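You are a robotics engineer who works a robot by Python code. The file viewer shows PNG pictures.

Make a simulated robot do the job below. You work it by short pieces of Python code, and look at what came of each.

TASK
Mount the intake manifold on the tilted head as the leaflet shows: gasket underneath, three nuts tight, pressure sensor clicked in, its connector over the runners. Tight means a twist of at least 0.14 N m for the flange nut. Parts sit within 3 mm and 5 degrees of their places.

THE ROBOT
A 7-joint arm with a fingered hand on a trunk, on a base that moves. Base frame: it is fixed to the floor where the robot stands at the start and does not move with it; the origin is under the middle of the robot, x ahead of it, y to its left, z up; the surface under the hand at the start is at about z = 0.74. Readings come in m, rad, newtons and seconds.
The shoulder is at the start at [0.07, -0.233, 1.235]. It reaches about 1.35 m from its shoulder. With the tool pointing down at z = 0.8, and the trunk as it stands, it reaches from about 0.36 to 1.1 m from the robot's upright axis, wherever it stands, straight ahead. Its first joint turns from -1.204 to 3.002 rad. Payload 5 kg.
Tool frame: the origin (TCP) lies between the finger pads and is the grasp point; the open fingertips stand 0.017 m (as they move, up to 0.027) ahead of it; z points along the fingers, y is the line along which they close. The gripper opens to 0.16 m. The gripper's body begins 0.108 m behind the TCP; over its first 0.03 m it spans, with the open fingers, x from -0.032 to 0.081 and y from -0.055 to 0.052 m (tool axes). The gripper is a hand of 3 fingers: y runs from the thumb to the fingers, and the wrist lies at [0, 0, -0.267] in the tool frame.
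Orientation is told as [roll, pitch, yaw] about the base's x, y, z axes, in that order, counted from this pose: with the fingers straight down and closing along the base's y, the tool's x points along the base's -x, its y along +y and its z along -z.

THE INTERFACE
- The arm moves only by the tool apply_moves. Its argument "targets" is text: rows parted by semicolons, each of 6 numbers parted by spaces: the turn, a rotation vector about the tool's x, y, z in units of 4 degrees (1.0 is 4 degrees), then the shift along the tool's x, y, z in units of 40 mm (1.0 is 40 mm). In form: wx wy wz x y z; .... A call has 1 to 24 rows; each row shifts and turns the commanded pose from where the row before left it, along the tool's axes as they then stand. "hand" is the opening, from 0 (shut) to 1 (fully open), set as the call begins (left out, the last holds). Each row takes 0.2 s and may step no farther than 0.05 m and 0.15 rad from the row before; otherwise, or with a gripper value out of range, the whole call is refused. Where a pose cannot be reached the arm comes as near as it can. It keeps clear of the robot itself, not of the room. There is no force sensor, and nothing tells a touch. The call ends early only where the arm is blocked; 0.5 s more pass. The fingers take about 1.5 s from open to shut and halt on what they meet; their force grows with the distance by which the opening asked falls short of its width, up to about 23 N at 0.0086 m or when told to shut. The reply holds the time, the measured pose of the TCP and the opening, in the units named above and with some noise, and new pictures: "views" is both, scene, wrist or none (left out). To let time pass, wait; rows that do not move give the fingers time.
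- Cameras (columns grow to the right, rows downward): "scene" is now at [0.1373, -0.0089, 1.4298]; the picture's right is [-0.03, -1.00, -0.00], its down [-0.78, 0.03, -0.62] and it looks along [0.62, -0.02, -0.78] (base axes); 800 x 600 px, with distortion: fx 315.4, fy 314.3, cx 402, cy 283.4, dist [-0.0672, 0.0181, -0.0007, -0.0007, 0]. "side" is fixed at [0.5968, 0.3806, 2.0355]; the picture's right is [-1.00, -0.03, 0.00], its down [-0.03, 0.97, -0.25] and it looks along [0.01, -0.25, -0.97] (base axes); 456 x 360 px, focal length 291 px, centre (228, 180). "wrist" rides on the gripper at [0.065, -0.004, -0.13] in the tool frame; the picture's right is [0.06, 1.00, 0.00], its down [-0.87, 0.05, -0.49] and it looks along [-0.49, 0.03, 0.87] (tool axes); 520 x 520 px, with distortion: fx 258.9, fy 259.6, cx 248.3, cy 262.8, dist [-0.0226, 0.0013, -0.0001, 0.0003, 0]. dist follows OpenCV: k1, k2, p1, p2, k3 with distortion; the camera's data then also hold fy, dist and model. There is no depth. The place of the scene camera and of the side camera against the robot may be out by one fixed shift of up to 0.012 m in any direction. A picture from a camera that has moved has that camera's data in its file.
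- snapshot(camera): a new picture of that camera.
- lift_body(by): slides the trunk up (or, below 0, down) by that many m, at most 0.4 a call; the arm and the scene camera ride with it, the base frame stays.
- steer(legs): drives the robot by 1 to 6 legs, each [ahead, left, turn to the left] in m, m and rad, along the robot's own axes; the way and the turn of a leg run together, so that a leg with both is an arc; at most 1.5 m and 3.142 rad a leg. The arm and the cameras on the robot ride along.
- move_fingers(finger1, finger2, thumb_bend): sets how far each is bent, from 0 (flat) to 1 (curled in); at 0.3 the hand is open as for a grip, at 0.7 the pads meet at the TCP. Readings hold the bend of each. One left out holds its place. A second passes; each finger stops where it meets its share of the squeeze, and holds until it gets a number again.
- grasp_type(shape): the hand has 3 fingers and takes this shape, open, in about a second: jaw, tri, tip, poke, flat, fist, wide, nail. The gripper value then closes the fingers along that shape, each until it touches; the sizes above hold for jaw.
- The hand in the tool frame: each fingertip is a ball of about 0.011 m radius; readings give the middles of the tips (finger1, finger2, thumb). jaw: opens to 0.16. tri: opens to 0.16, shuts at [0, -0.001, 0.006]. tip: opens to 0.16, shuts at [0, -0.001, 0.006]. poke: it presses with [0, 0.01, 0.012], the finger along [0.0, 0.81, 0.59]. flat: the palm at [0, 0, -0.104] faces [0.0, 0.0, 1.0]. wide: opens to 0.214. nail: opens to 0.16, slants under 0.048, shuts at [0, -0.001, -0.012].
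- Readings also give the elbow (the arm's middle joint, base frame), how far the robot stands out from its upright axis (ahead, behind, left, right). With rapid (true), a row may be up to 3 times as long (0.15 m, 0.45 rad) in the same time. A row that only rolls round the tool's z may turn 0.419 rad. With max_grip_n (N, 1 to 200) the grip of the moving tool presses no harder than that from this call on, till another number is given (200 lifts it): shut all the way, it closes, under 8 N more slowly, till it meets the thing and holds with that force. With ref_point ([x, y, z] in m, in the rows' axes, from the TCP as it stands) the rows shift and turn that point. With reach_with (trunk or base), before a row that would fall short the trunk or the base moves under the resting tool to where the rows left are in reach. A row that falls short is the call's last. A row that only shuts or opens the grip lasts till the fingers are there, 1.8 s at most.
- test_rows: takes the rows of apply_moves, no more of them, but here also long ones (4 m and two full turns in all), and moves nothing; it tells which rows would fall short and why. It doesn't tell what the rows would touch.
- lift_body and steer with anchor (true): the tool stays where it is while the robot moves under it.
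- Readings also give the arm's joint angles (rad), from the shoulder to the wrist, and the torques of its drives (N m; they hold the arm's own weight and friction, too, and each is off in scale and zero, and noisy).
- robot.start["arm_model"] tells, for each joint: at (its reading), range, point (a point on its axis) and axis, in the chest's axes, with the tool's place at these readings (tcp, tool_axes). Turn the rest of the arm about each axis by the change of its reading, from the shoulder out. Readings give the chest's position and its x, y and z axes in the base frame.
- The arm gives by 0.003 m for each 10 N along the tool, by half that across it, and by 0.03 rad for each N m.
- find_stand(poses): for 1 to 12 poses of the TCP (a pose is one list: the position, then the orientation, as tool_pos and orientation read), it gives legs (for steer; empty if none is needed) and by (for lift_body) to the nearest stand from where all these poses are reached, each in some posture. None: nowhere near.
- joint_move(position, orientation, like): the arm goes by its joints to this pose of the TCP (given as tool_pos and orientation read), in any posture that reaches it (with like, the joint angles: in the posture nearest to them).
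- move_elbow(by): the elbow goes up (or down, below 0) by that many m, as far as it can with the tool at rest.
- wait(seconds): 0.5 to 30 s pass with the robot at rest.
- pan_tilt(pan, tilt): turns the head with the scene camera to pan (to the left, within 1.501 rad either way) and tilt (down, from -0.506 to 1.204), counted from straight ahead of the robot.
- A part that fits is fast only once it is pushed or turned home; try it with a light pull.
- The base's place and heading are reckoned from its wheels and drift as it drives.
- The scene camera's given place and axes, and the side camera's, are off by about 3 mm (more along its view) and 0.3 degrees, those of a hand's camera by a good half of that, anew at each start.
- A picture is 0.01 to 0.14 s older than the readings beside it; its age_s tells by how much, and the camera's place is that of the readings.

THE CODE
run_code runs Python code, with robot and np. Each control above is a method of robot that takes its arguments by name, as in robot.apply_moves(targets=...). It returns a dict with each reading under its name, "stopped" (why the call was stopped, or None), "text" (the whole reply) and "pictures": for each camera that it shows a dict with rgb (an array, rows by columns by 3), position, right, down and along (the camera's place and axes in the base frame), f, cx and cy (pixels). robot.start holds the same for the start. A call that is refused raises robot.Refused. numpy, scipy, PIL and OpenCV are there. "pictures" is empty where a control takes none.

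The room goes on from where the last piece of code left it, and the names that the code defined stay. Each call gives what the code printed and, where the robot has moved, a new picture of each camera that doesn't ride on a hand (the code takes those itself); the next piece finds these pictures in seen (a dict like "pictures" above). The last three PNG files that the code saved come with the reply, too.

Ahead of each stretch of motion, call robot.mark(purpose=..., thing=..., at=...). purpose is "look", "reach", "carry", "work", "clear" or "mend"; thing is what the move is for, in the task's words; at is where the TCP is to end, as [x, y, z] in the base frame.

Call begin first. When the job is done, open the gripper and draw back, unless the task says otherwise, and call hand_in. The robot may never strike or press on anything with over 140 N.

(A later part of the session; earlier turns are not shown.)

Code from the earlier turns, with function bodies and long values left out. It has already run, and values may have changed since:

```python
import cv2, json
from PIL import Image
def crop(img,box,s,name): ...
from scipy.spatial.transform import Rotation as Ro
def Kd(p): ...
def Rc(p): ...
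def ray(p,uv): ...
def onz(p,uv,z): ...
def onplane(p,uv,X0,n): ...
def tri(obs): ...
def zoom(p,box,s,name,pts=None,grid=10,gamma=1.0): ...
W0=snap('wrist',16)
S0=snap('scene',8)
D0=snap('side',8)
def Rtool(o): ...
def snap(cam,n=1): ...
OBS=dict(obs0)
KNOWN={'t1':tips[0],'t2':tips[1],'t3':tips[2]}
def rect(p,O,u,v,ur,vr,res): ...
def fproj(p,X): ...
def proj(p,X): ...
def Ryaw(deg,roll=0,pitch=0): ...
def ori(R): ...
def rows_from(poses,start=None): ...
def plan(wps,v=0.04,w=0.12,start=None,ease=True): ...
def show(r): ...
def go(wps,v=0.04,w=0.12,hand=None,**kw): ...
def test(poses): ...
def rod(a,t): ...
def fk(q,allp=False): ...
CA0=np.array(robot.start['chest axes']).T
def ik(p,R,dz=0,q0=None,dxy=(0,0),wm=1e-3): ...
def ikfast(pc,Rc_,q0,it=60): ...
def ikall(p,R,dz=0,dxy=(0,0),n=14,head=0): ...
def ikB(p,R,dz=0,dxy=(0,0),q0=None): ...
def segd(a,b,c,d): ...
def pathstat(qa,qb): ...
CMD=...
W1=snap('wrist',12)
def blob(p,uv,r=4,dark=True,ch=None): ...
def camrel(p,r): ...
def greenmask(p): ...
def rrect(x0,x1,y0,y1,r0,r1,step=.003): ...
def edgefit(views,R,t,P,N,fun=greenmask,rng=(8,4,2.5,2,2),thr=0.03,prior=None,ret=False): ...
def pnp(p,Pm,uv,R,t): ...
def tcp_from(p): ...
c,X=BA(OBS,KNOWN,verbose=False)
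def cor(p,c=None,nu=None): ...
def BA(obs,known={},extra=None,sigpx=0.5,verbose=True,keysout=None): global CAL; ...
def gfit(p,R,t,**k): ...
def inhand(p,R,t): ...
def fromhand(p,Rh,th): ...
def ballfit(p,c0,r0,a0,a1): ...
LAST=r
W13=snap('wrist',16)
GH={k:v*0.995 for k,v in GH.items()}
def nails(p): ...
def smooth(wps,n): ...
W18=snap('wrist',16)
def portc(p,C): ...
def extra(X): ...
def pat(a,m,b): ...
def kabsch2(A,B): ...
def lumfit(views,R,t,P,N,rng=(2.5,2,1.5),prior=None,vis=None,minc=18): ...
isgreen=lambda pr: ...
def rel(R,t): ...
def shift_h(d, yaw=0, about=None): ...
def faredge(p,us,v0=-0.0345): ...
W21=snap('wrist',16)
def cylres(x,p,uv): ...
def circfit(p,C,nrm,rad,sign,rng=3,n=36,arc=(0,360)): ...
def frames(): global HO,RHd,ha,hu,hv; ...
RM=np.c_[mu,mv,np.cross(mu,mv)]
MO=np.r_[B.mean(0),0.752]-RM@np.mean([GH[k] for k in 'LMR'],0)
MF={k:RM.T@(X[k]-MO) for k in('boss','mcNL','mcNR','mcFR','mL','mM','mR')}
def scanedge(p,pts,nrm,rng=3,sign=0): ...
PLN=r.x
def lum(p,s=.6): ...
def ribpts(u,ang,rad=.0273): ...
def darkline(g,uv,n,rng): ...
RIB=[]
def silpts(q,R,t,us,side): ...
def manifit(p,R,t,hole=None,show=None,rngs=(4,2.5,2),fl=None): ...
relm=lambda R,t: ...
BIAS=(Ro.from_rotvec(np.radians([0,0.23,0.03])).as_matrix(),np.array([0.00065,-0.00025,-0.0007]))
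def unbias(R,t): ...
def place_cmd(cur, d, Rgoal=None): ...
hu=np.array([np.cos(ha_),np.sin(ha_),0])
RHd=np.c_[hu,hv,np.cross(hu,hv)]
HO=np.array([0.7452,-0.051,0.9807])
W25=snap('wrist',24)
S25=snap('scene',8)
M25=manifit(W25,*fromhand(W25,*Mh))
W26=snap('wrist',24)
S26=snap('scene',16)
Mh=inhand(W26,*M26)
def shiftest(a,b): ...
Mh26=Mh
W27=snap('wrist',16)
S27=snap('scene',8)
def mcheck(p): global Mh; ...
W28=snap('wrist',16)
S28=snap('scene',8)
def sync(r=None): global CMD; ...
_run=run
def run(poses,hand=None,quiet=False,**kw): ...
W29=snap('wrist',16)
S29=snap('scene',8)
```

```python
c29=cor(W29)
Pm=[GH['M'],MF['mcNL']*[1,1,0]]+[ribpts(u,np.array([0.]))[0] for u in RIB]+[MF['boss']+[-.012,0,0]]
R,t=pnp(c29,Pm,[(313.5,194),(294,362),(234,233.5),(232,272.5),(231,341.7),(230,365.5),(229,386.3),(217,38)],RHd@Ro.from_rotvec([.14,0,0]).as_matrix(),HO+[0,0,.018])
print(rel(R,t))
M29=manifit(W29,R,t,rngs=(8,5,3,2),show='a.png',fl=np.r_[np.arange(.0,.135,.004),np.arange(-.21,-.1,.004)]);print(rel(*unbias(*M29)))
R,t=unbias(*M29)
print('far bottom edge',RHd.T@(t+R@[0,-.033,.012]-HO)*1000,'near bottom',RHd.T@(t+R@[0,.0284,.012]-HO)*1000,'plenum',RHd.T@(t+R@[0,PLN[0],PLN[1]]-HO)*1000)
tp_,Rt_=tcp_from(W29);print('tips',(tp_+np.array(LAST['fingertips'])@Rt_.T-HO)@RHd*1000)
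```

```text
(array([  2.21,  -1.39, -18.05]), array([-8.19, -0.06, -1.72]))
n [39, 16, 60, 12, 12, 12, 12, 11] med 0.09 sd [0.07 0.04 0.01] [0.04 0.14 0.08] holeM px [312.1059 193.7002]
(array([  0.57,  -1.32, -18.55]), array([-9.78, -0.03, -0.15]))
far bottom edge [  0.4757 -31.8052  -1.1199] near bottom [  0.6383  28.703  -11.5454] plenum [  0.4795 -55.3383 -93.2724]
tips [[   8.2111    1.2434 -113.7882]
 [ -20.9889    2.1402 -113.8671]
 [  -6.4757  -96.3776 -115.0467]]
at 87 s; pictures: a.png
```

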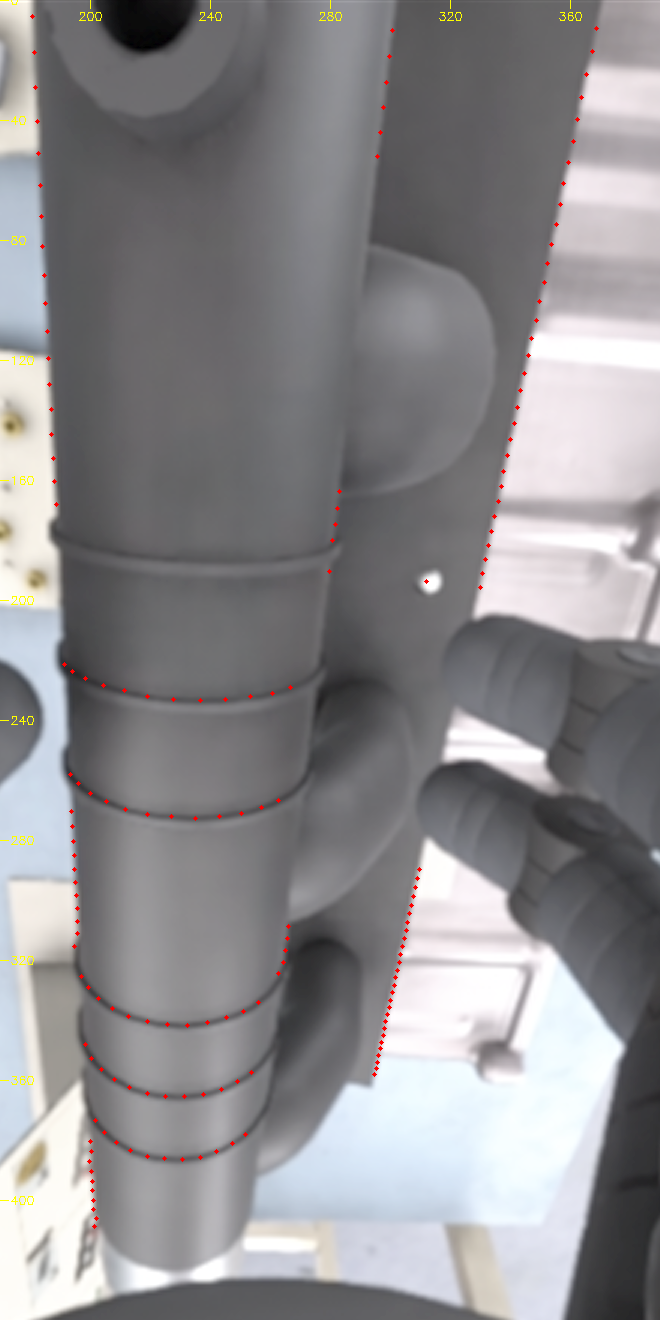

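```python
robot.mark(purpose='mend',thing='intake manifold',at=shift_h([0,17.5,17.5])[0].tolist())
r=run([shift_h(d) for d in ([0,-.5,6],[0,-1,13],[0,0,17.5],[0,3,18],[0,6,18],[0,9,18],[0,12,17.5],[0,14.5,17.5],[0,16.3,17.5],[0,17.3,17.5])])
W30=snap('wrist',16);S30=snap('scene',8)
FL=np.r_[np.arange(.0,.135,.004),np.arange(-.21,-.1,.004)]
M30=manifit(W30,RHd@BIAS[0],HO+[0,0,.0135],rngs=(8,5,3,2),show='a.png',fl=FL);print(rel(*unbias(*M30)))
Image.fromarray(np.vstack([zoom(p,(295,115,515,215),6,None,gamma=.7) for p in (S29,S30)])).save('b.png')
```

```text
t 89.9 pos [0.7765, -0.046, 1.0899] ori [-0.63 -0.29 83.42] w 0.0817 stopped None
  err mm [ 0.9 -0.8 -5.1] deg [-0.07 -0.57 -0.12] q [2.225, 0.335, -2.098, 1.717, -1.192, 0.552, -0.129]
  tips [[0.0147, 0.0472, 0.007], [-0.0145, 0.0481, 0.007], [0.0003, -0.0583, 0.0051]] tq [37.47, -2.55, 12.23, -0.91, -0.29, 3.08, 0.09]
n [0, 1, 61, 6, 5, 2, 4, 3] med 0.15 sd [0.28 0.21 0.07] [0.23 0.8  0.56] holeM px [302.3948 198.4737]
(array([ -3.7 ,   0.96, -11.85]), array([-1.92, -1.22,  0.15]))
at 91 s; pictures: scene, side, a.png, b.png
```

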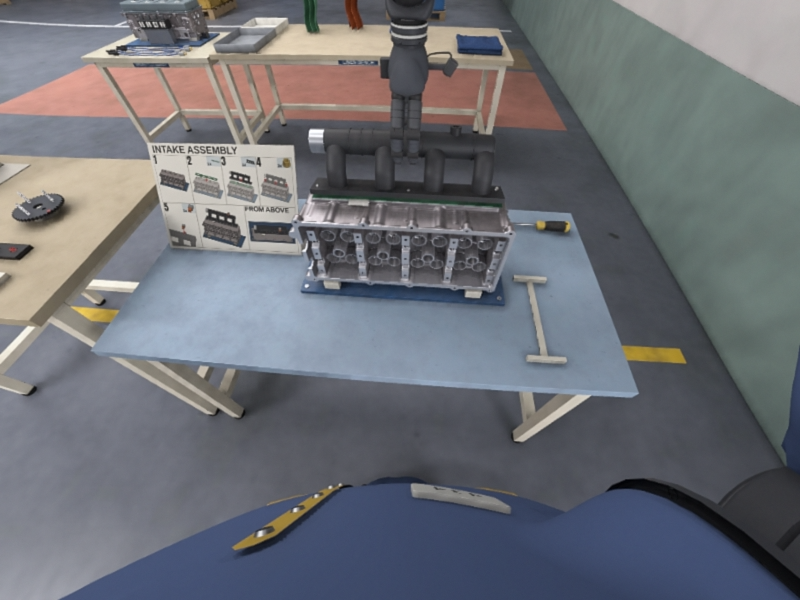

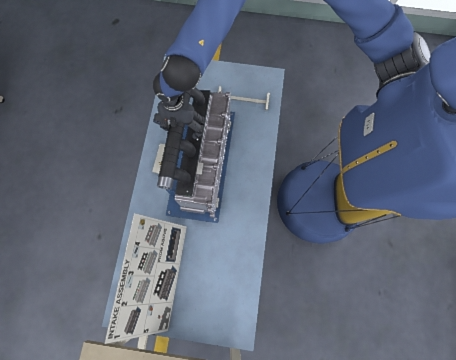

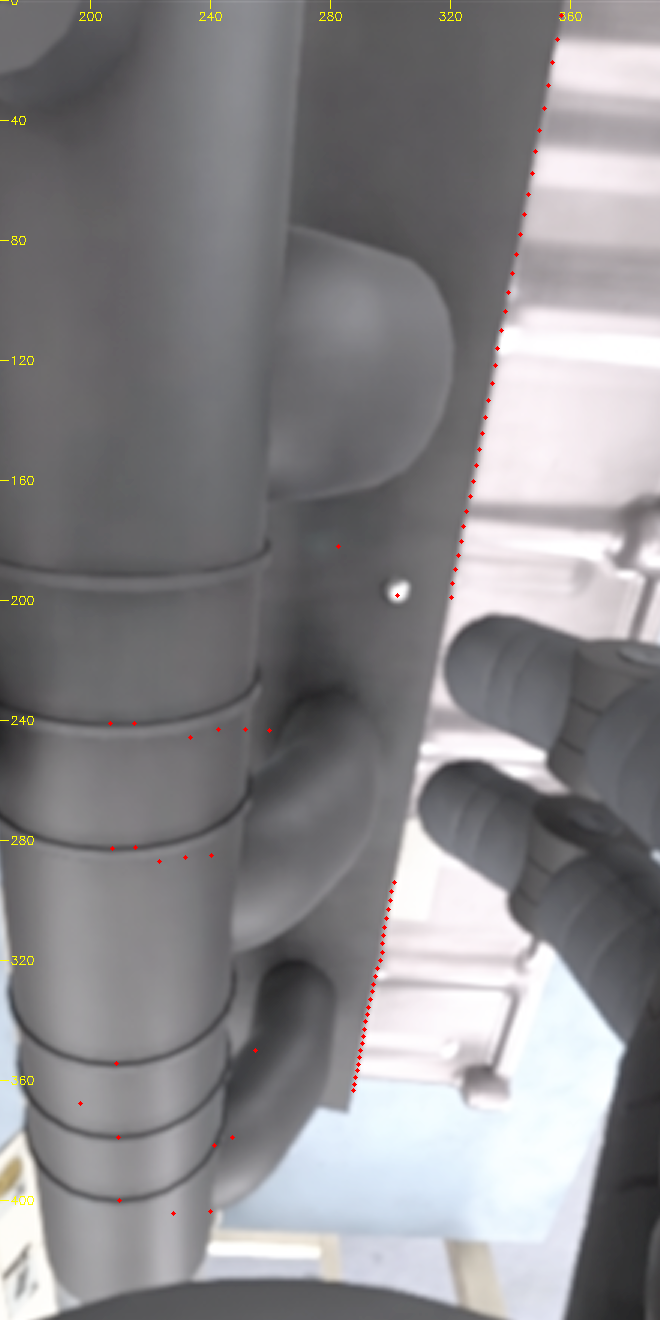

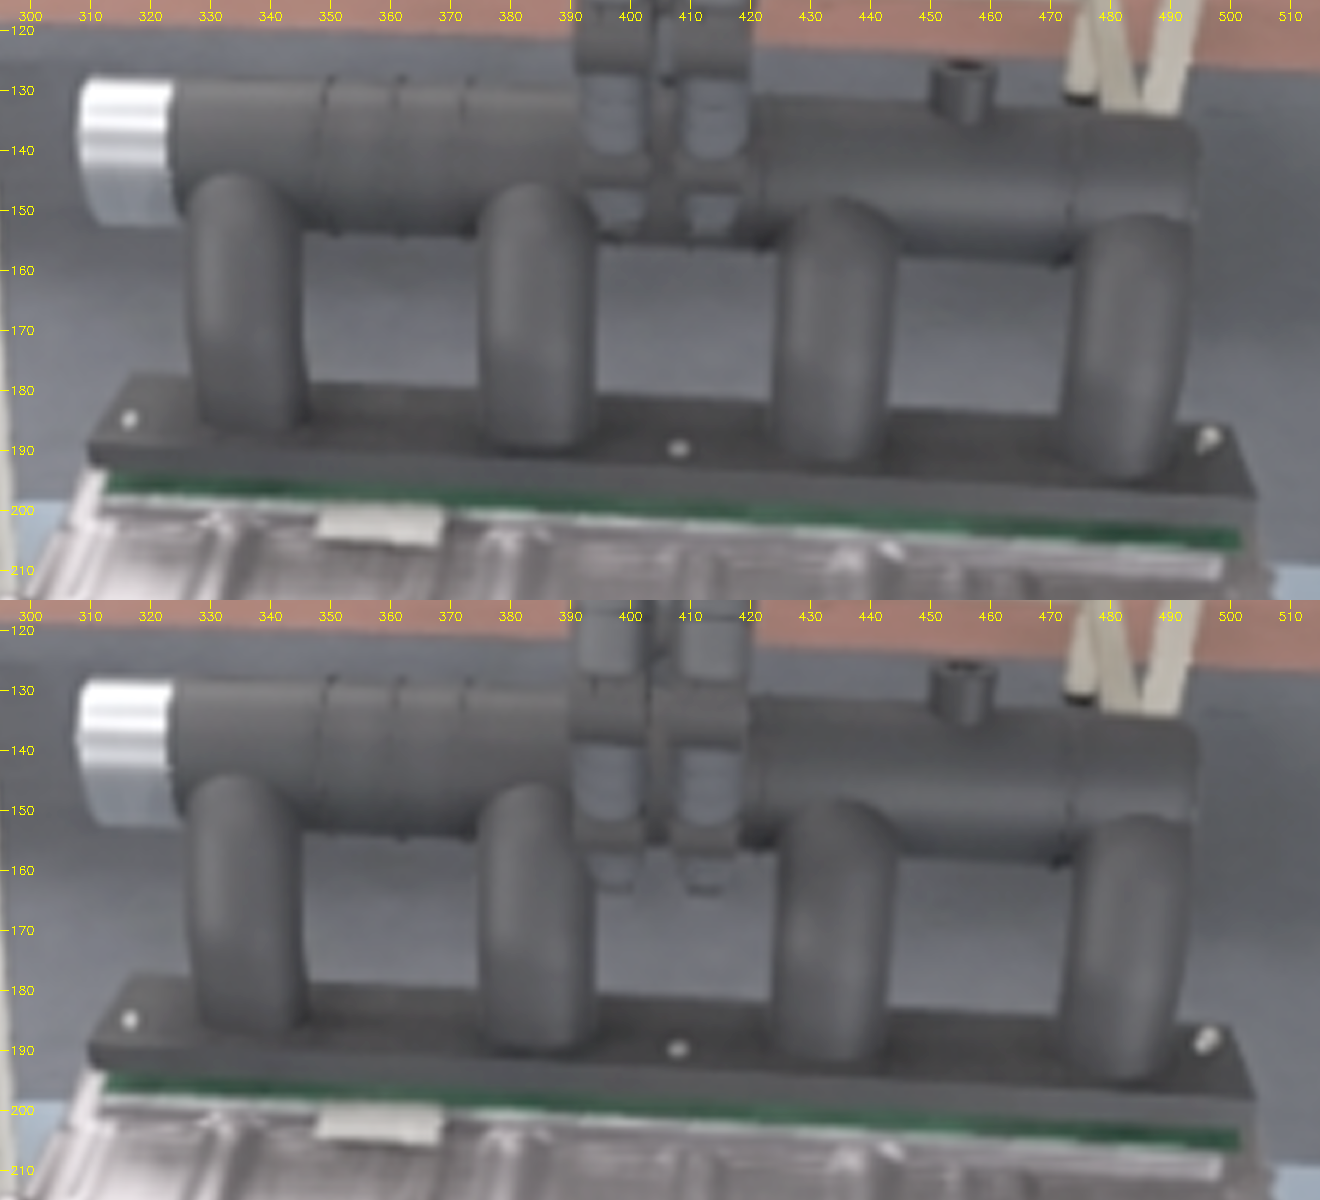

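```python
def jac(q,pt=None):
    p,R,pts,axs=fk(np.array(q),True);p=p if pt is None else p+R@pt
    return np.vstack([CA0@np.cross(axs,p-pts).T,CA0@axs.T])
def force(q,tq,tq0,pt=None):
    J=jac(q,pt)[:3];d=np.array(tq)-np.array(tq0);w=np.array([1,1,1,1.5,5,5,0.])
    F=np.linalg.lstsq(J.T*w[:,None],d*w,rcond=None)[0];return F,(J.T@F-d).round(2)
tq0=[49.18,-0.03,15.54,-9.42,-0.01,0.26,0.09]
F,e=force(LAST['joint angles'],LAST['joint torques'],tq0,np.array([0,-.047,.005]));print('force by hand (head frame u,v,down)',RHd.T@F,e)
F,e=force([2.248,0.311,-2.117,1.649,-1.208,0.607,-0.185],[36.13,-2.75,10.52,-1.79,-0.03,2.17,0.03],tq0);print(RHd.T@F,e)
F,e=force([2.232,0.311,-2.128,1.663,-1.199,0.611,-0.171],[57.03,2.14,19.7,-11.61,0.05,0.45,0.08],tq0);print('weight',RHd.T@F,e)
M30=manifit(W30,*M29,rngs=(8,5,3,2),show='a.png',fl=FL);print(rel(*unbias(*M30)))
tp_,Rt_=tcp_from(W30);print('tips',(tp_+np.array(LAST['fingertips'])@Rt_.T-HO)@RHd*1000)
zoom(W30,(0,100,400,400),3.3,'b.png',gamma=.7,grid=20)
```

```text
force by hand (head frame u,v,down) [-0.4404  8.1983 13.8353] [ 0.17 -0.9  -0.8  -0.64 -0.01  0.09 -0.02]
[-1.0006  6.6796 16.8826] [ 0.14 -1.08  0.34  0.16 -0.07 -0.08  0.06]
weight [ -0.1882   0.5673 -10.9325] [-0.15 -1.12 -0.08 -0.43 -0.07  0.02  0.01]
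n [36, 14, 59, 11, 12, 12, 12, 11] med 0.10 sd [0.07 0.03 0.02] [0.04 0.12 0.06] holeM px [301.3198 196.9746]
(array([ -0.24,  -1.67, -18.54]), array([-9.89, -0.2 , -0.08]))
tips [[   7.5787   15.015  -100.1866]
 [ -21.6226   15.8575 -100.3407]
 [  -6.5959  -90.4826 -103.4356]]
at 91 s; pictures: a.png, b.png
```

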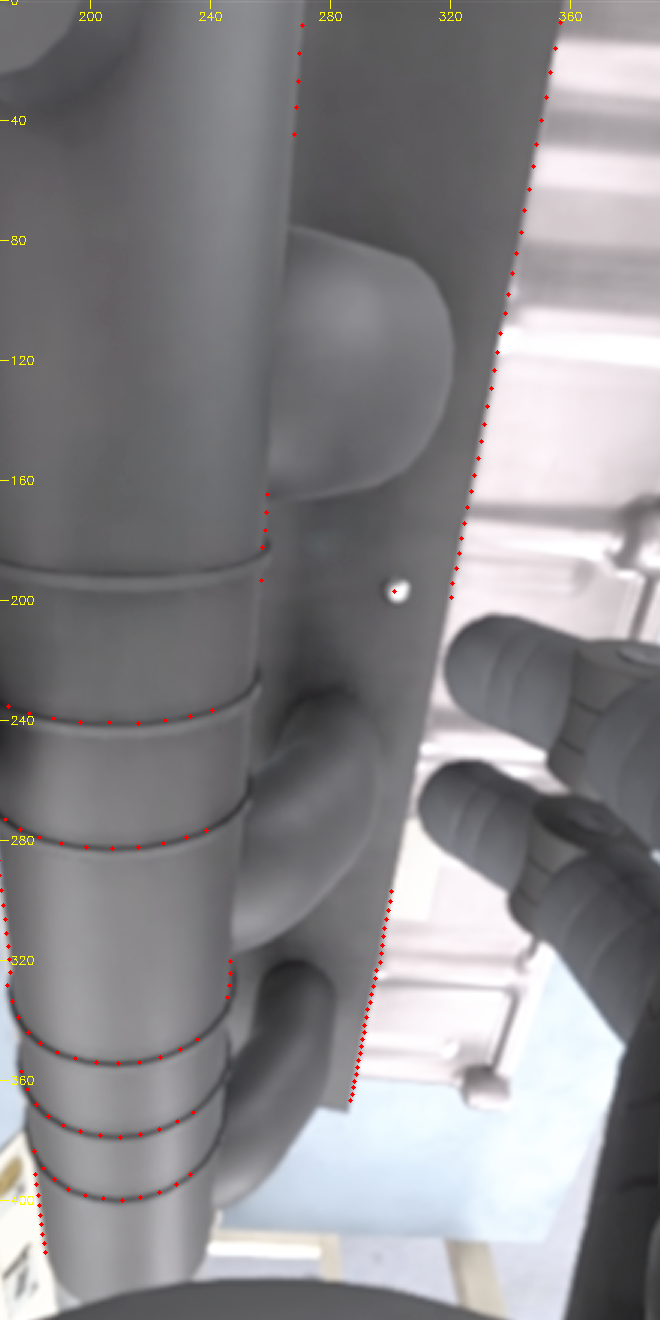

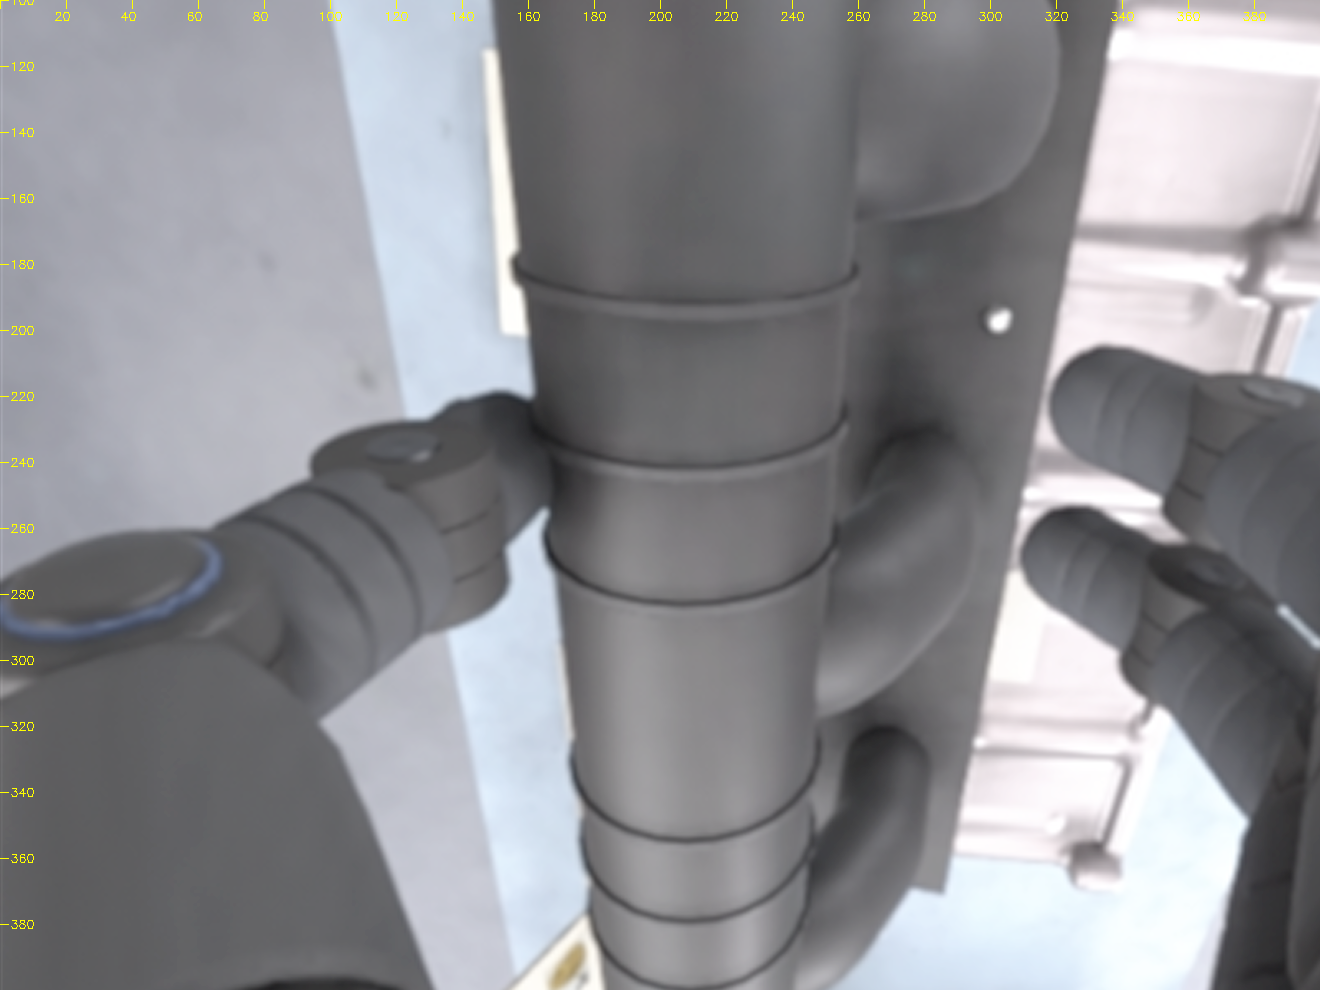

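```python
CMD[0]=CMD[0]+np.array([-.0026,-.0008,-.0119]);CMD[1]=Ro.from_rotvec(np.radians([-.09,.76,-.05])).as_matrix()@CMD[1]
r=run([shift_h(d) for d in ([0,0,-2.5],[0,0,-5],[0,0,-7.5],[0,.5,-9.5],[0,1,-11])])
F,e=force(LAST['joint angles'],LAST['joint torques'],tq0,np.array([0,-.047,.005]));print('force',RHd.T@F)
W31=snap('wrist',16);S31=snap('scene',8)
def mfit2(p,rolls=(0,-3,-6,-9.8)):
    best=None
    for ro in rolls:
        Rr=Ro.from_rotvec(hu*np.radians(ro)).as_matrix();pv=HO+RHd@[0,-.028,-.0015]
        R0=Rr@RHd@BIAS[0];t0=pv+Rr@(HO+[0,0,.0135]-pv);q=cor(p)
        uv=fproj(q,silpts(q,R0,t0,np.arange(.03,.1,.005),-1)@R0.T+t0);m,st=scanedge(p,uv,[1,0],4,-1)
        if best is None or np.median(st)>best[0]: best=(np.median(st),R0,t0)
    M=manifit(p,best[1],best[2],rngs=(7,4,3,2),fl=FL);print(rel(*unbias(*M)));return M
M31=mfit2(W31)
Image.fromarray(np.vstack([zoom(p,(295,115,515,215),6,None,gamma=.7) for p in (S30,S31)])).save('b.png')
```

```text
t 92.8 pos [0.7717, -0.0464, 1.0971] ori [ 0.63 -0.17 83.48] w 0.075 stopped None
  err mm [-0.3 -0.6  3. ] deg [ 0.05 -0.06 -0.  ] q [2.239, 0.328, -2.108, 1.71, -1.192, 0.586, -0.136]
  tips [[0.0147, 0.0472, 0.007], [-0.0145, 0.0481, 0.007], [-0.0002, -0.0499, 0.0054]] tq [46.69, -0.71, 15.01, -8.53, 0.11, 0.4, 0.11]
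force [-0.4746  0.0093  3.0914]
n [39, 15, 60, 12, 12, 12, 12, 12] med 0.10 sd [0.06 0.04 0.01] [0.04 0.14 0.09] holeM px [294.2218 192.2627]
(array([  0.32,   0.36, -14.46]), array([-0.13,  0.06, -0.09]))
at 93 s; pictures: scene, side, b.png
```

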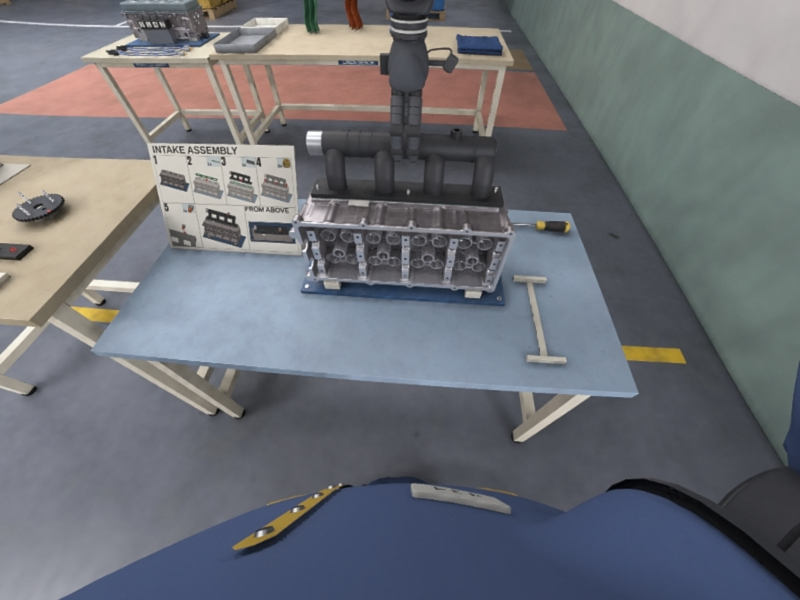

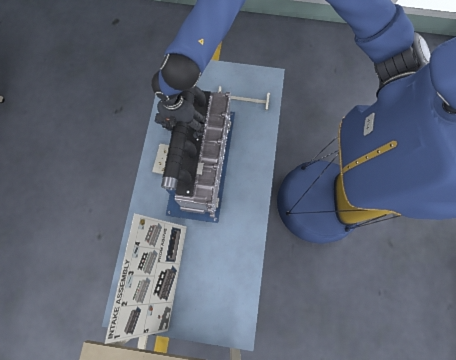

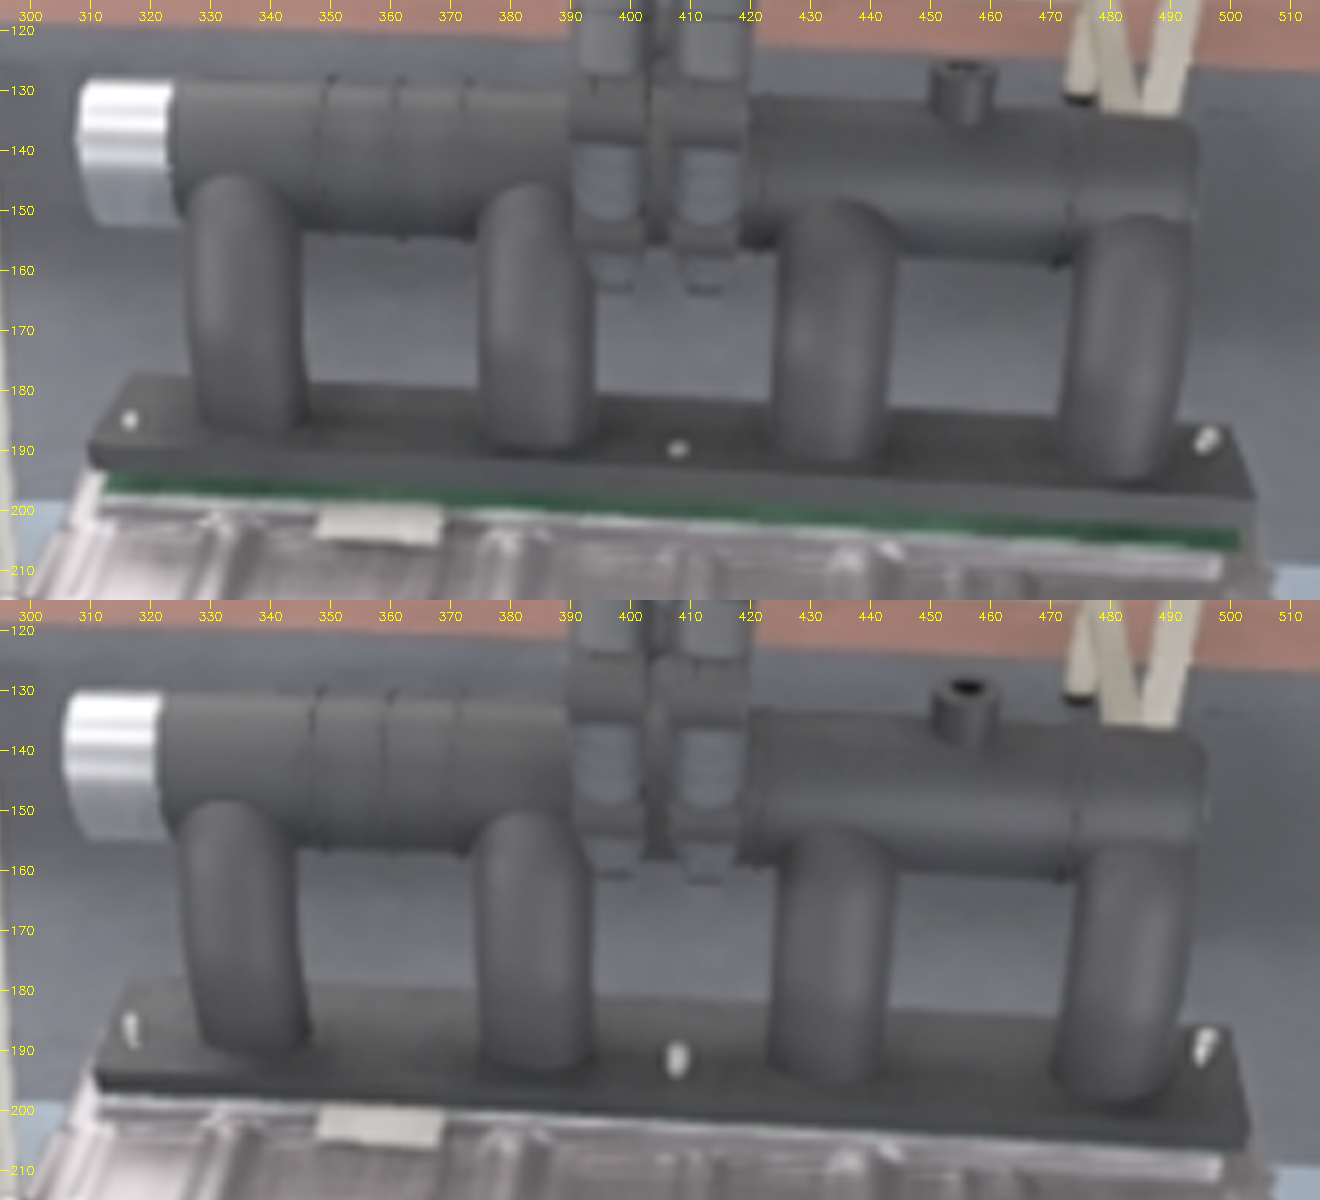

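```python
CMD[0]=CMD[0]+[0,0,.002]
robot.mark(purpose='clear',thing='intake manifold',at=[0.79,-0.045,1.17])
r=go([shift_h([0,-6,-8]),(shift_h([0,-12,-70])[0],Ryaw(83.5))],v=0.025)
W32=snap('wrist',24);S32=snap('scene',16);D32=snap('side',16)
M32=mfit2(W32)
zoom(W32,(0,0,520,520),2,'a.png',grid=40,gamma=.8)
zoom(S32,(295,115,515,215),6,'b.png',gamma=.7)
```

```text
t 94.0 pos [0.7836, -0.046, 1.1655] ori [-0.29  0.   83.48] w 0.0748 stopped None
  err mm [-0.3  1.2 -0.6] deg [-0.03 -0.28 -0.02] q [2.306, 0.307, -2.098, 1.635, -1.26, 0.665, -0.211]
  tips [[0.0147, 0.0472, 0.007], [-0.0145, 0.0481, 0.007], [-0.0002, -0.0499, 0.0054]] tq [47.1, 0.85, 14.76, -10.14, -0.02, 0.18, 0.06]
n [16, 6, 58, 4, 2, 4, 3, 5] med 0.31 sd [0.3  0.18 0.03] [0.15 0.64 0.48] holeM px [295.01   187.4843]
(array([-11.84,  -0.1 , -13.8 ]), array([-13.73,  -3.65,   0.37]))
at 94 s; pictures: scene, side, a.png, b.png
```

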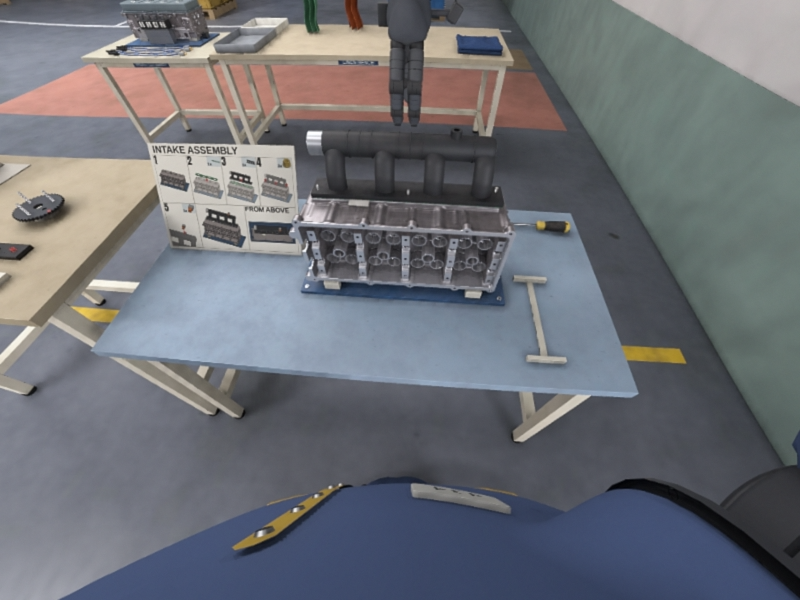

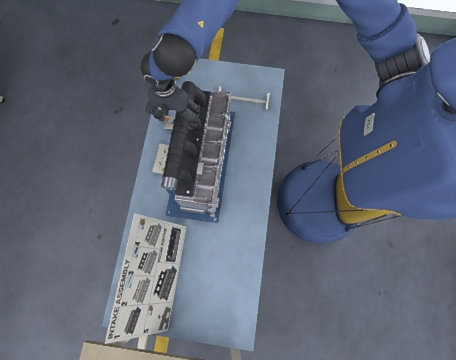

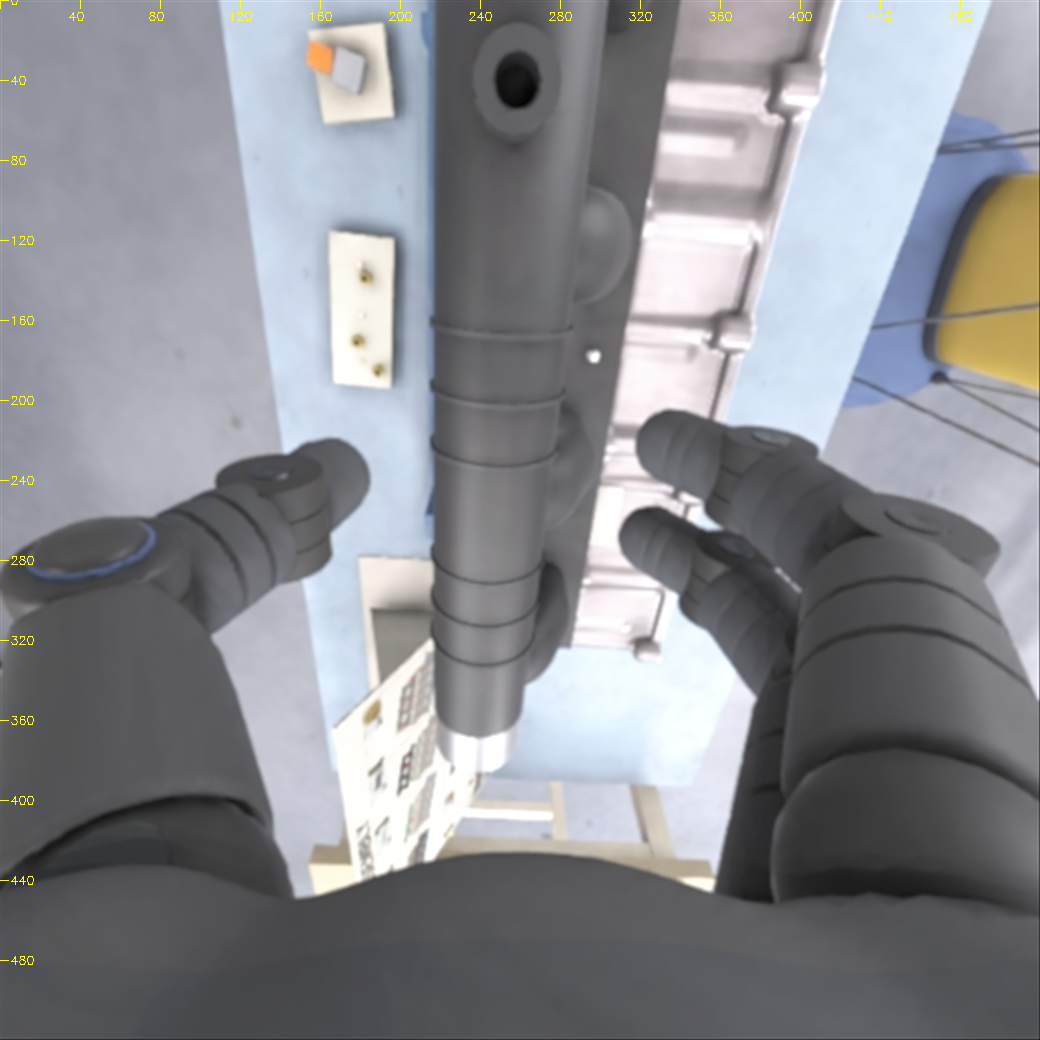

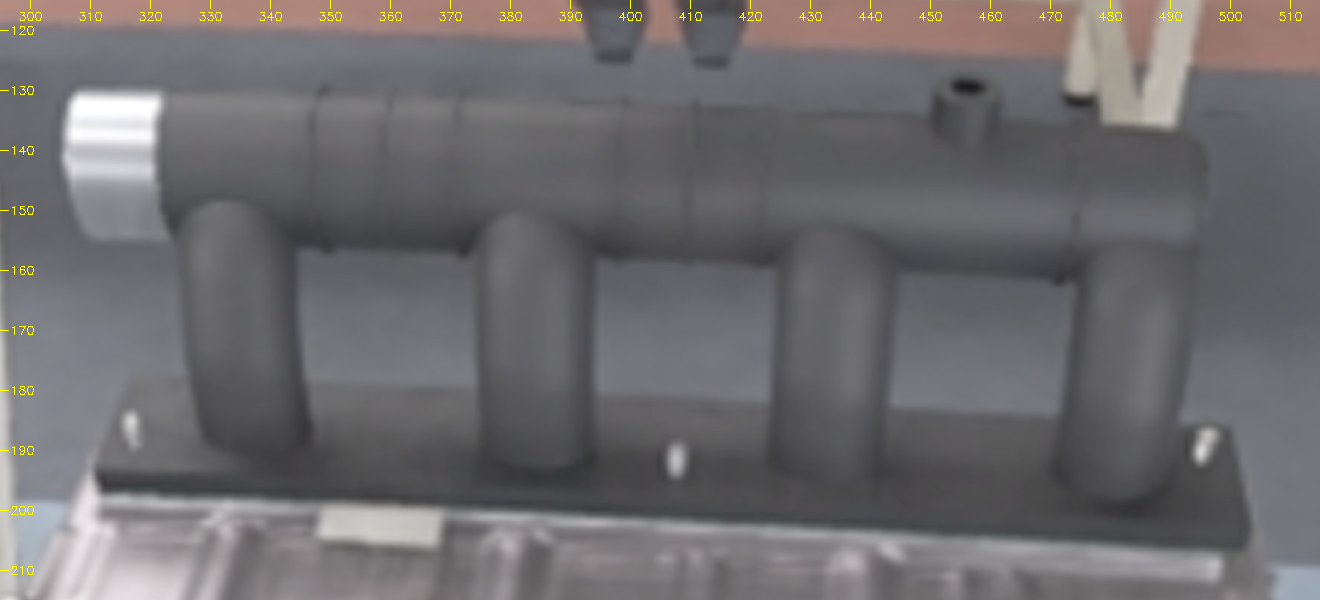

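```python
M32=manifit(W32,RHd@BIAS[0],HO+[0,0,.014],rngs=(4,3,2),fl=FL);print(rel(*unbias(*M32)))
def yblob(p,uv,r):
    a=p['rgb'].astype(float);q=dict(rgb=np.repeat((a[...,2:3]-0.5*a[...,0:1]-0.5*a[...,1:2]+a[...,2:3]*.5),3,2));return blob(q,uv,r,1)
tr={'nutA':[(W21,(138,137.5)),(W13,(114.5,237)),(W18,(112.3,207)),(W25,(97.8,136.6)),(W26,(169,143.6)),(W32,(183,138.2)),(D0,(164.5,151.2))],
'nutB':[(W21,(136.3,176.5)),(W25,(99,172)),(W26,(165.8,179.6)),(W32,(178.8,170.4)),(D0,(159.6,163))],
'nutC':[(W21,(150.2,194.3)),(W25,(113,187.8)),(W26,(177.5,195.7)),(W32,(189.2,185.2)),(D0,(162.6,169))]}
for k,o in tr.items():
    OBS[k]=[(p,yblob(p,uv,2.5 if p is D0 else 5.5),.5) for p,uv in o]
OBS['trFR']=[(W21,(113.3,109)),(W13,(94,217)),(W18,(90,184)),(W25,(75.2,111.7)),(W26,(147.5,118.3)),(W32,(164.7,115.5))]
OBS['trNR']=[(W21,(154,113.3)),(W25,(112,114.8)),(W26,(185.2,121.8)),(W32,(197.8,118.2))]
OBS['trFL']=[(W21,(123.8,201.5)),(W25,(89.6,195.2)),(W26,(152.7,203.5)),(W32,(167,191.7))]
OBS['trNL']=[(W21,(158.5,204.7)),(W25,(121.6,197.3)),(W26,(185,205.2)),(W32,(195.5,194))]
OBS['sM']+=[(W25,(170.5,182.2),.5),(W32,(297.2,178.3),.7)];OBS['sL']+=[(W25,(183.1,342.7),.5)]
for k in('nutB',):X.pop(k,None)
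BA(OBS,KNOWN,extra,verbose=False,keysout=['nutA','nutB','nutC','trFR','trNR','trFL','trNL','sL','sM','sR'])
zoom(W13,(30,0,110,80),10,'a.png',grid=10)
zoom(W0,(138,250,245,290),12,'b.png',grid=10)
zoom(S32,(495,210,580,245),14,'c.png',grid=10)
```

```text
n [41, 19, 62, 12, 12, 12, 12, 12] med 0.13 sd [0.09 0.08 0.02] [0.07 0.24 0.2 ] holeM px [296.8803 176.8411]
(array([ -0.37,   0.04, -15.06]), array([-0.02, -0.02, -0.11]))
cal [ 0.0023 -0.0068 -0.0067  0.0008  0.0004  0.0027 -0.0043  0.0046 -0.002  -0.0001  0.0003 -0.0012 -0.0028 -0.0018 -0.0006] 
wrist [-0.0005  0.0013 -0.0003 -0.0007 -0.0032  0.0008] sd [0.0006 0.0008 0.0011 0.0012 0.0014 0.0014]
sL [0.7573 0.1551 1.0034] [0.9 0.8 1.3] [-0.1  0.2 -0.9 -0.6 -0.2  1.  -0.1 -0.1]
sM [ 0.7321 -0.0493  1.0035] [0.6 0.5 1.3] [-0.5  0.8 -0.  -0.9 -0.  -0.2  0.1 -0.1 -0.7  0.2 -0.3 -0.2  0.5  0.4]
sR [ 0.736  -0.2479  1.0034] [0.5 0.4 1.3] [ 0.4 -0.3 -0.1 -0.4 -0.2  0.2  0.   0.1]
nutB [ 0.9289 -0.0248  0.7548] [1.5 0.9 3.7] [-0.2  0.  -0.2  0.   0.1  0.   0.2 -0.1  0.  -0. ]
nutA [ 0.9108 -0.0824  0.7555] [1.  0.7 2.4] [ 0.   0.1 -0.1 -0.1 -0.2  0.  -0.1  0.   0.1  0.   0.2 -0.2  0.1  0.2]
nutC [0.913  0.005  0.7545] [1.4 1.  3.7] [-0.1  0.1 -0.2 -0.1  0.   0.   0.2 -0.1  0.   0.1]
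trFR [ 0.939  -0.1224  0.7514] [1.2 0.7 2.6] [ 0.2 -0.4 -0.4  0.4  0.3  0.1 -0.1 -0.1 -0.1 -0.1  0.1  0.1]
trNR [ 0.8786 -0.1136  0.7534] [1.5 0.7 4.7] [ 0.3 -0.4 -0.2 -0.1 -0.3  0.5  0.1  0.1]
trFL [0.962  0.0157 0.7538] [2.4 1.5 5. ] [ 0.1  0.2 -0.   0.3 -0.1 -0.3  0.  -0.3]
trNL [0.9032 0.0244 0.7517] [1.8 1.5 5.1] [ 0.1 -0.3 -0.1  0.3  0.  -0.2 -0.1  0.2]
at 94 s; pictures: a.png, b.png, c.png
```

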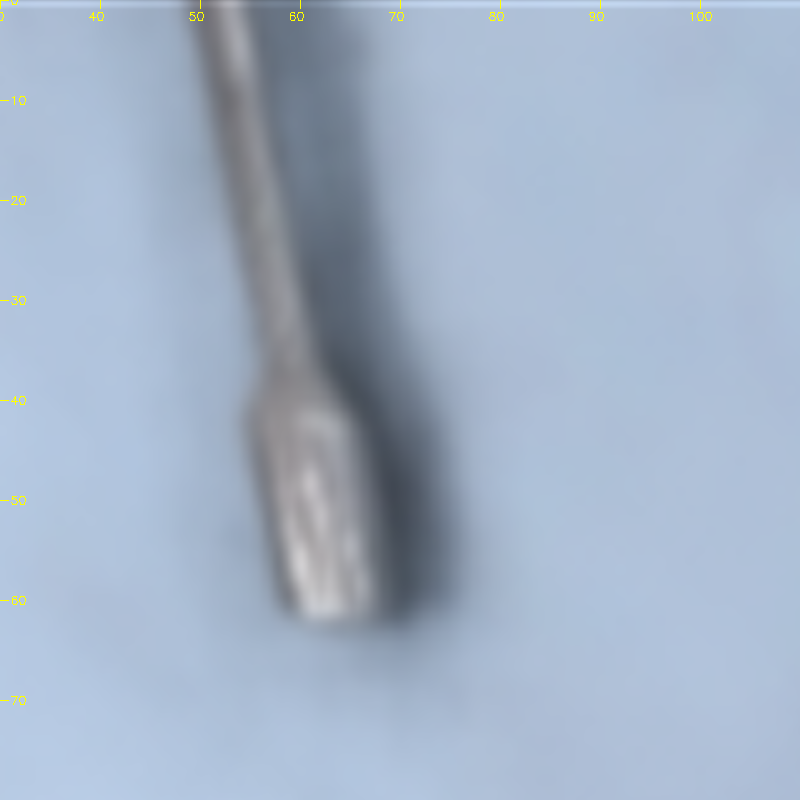

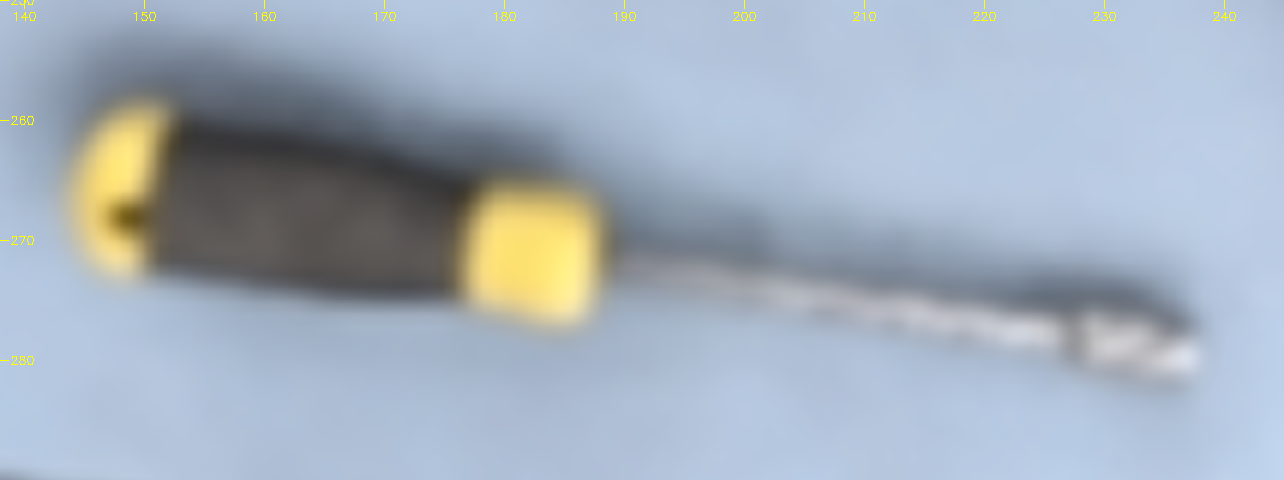

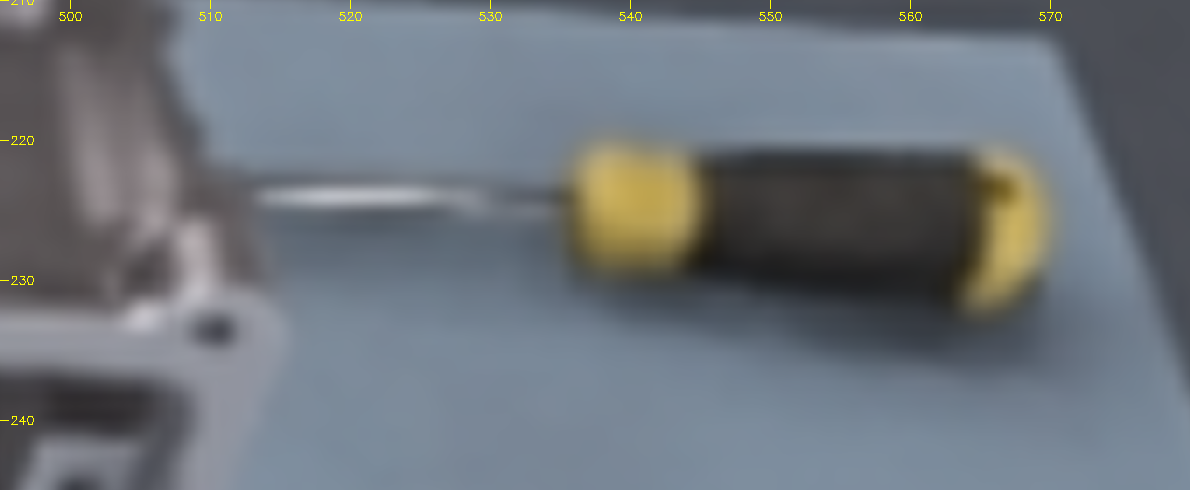

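```python
RU=np.array([-.159,-.053,.053,.159])
def runner(par,u,n=14,m=24):
    v0,v1,h1,a,b=par;s=np.linspace(0,1,n)[:,None]
    C=(1-s)**2*np.array([v0,0])+2*s*(1-s)*np.array([v1,h1])+s*s*np.array([-.0405,.083])
    T=np.gradient(C,axis=0);T/=np.linalg.norm(T,axis=1)[:,None];N=np.c_[T[:,1],-T[:,0]]
    an=np.linspace(0,2*np.pi,m,endpoint=False)
    P=np.stack([u+a*np.cos(an)[None]+0*s,C[:,0:1]+b*np.sin(an)[None]*N[:,0:1],-(C[:,1:2]+b*np.sin(an)[None]*N[:,1:2])],-1)
    return P.reshape(-1,3)
def outline(p,R,t,par,u,box,s,gamma=.6):
    c=zoom(p,box,s,None,gamma=gamma);P=runner(par,u,30,40).reshape(30,40,3);mask=np.zeros(c.shape[:2],np.uint8)
    for i in range(29):
        uv=(fproj(cor(p),P[i:i+2].reshape(-1,3)@R.T+t)-box[:2])*s;cv2.fillConvexPoly(mask,cv2.convexHull(uv.astype(np.int32)),1)
    cs,_=cv2.findContours(mask,cv2.RETR_EXTERNAL,cv2.CHAIN_APPROX_NONE)
    for x,y in cs[0][::9,0]: cv2.circle(c,(int(x),int(y)),1,(255,0,0),-1)
    return c
par=[0.001,0.003,0.06,0.022,0.017]
def showrun(par):
    a=[outline(S0,RM,MO,par,RU[0],(230,285,285,340),9),outline(W1,RM,MO,par,RU[3],(0,190,55,245),9),outline(W0,RM,MO,par,RU[3],(425,55,480,110),9)]
    b=[outline(W30,*unbias(*M30),par,RU[2],(235,65,345,175),4.5),outline(W30,*unbias(*M30),par,RU[1],(215,215,325,325),4.5),outline(S25,*unbias(*M25),par,RU[3],(465,170,520,225),9)]
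    Image.fromarray(np.vstack([np.hstack(a),np.hstack(b)])).save('a.png')
showrun(par)
```

```text
at 94 s; pictures: a.png
```

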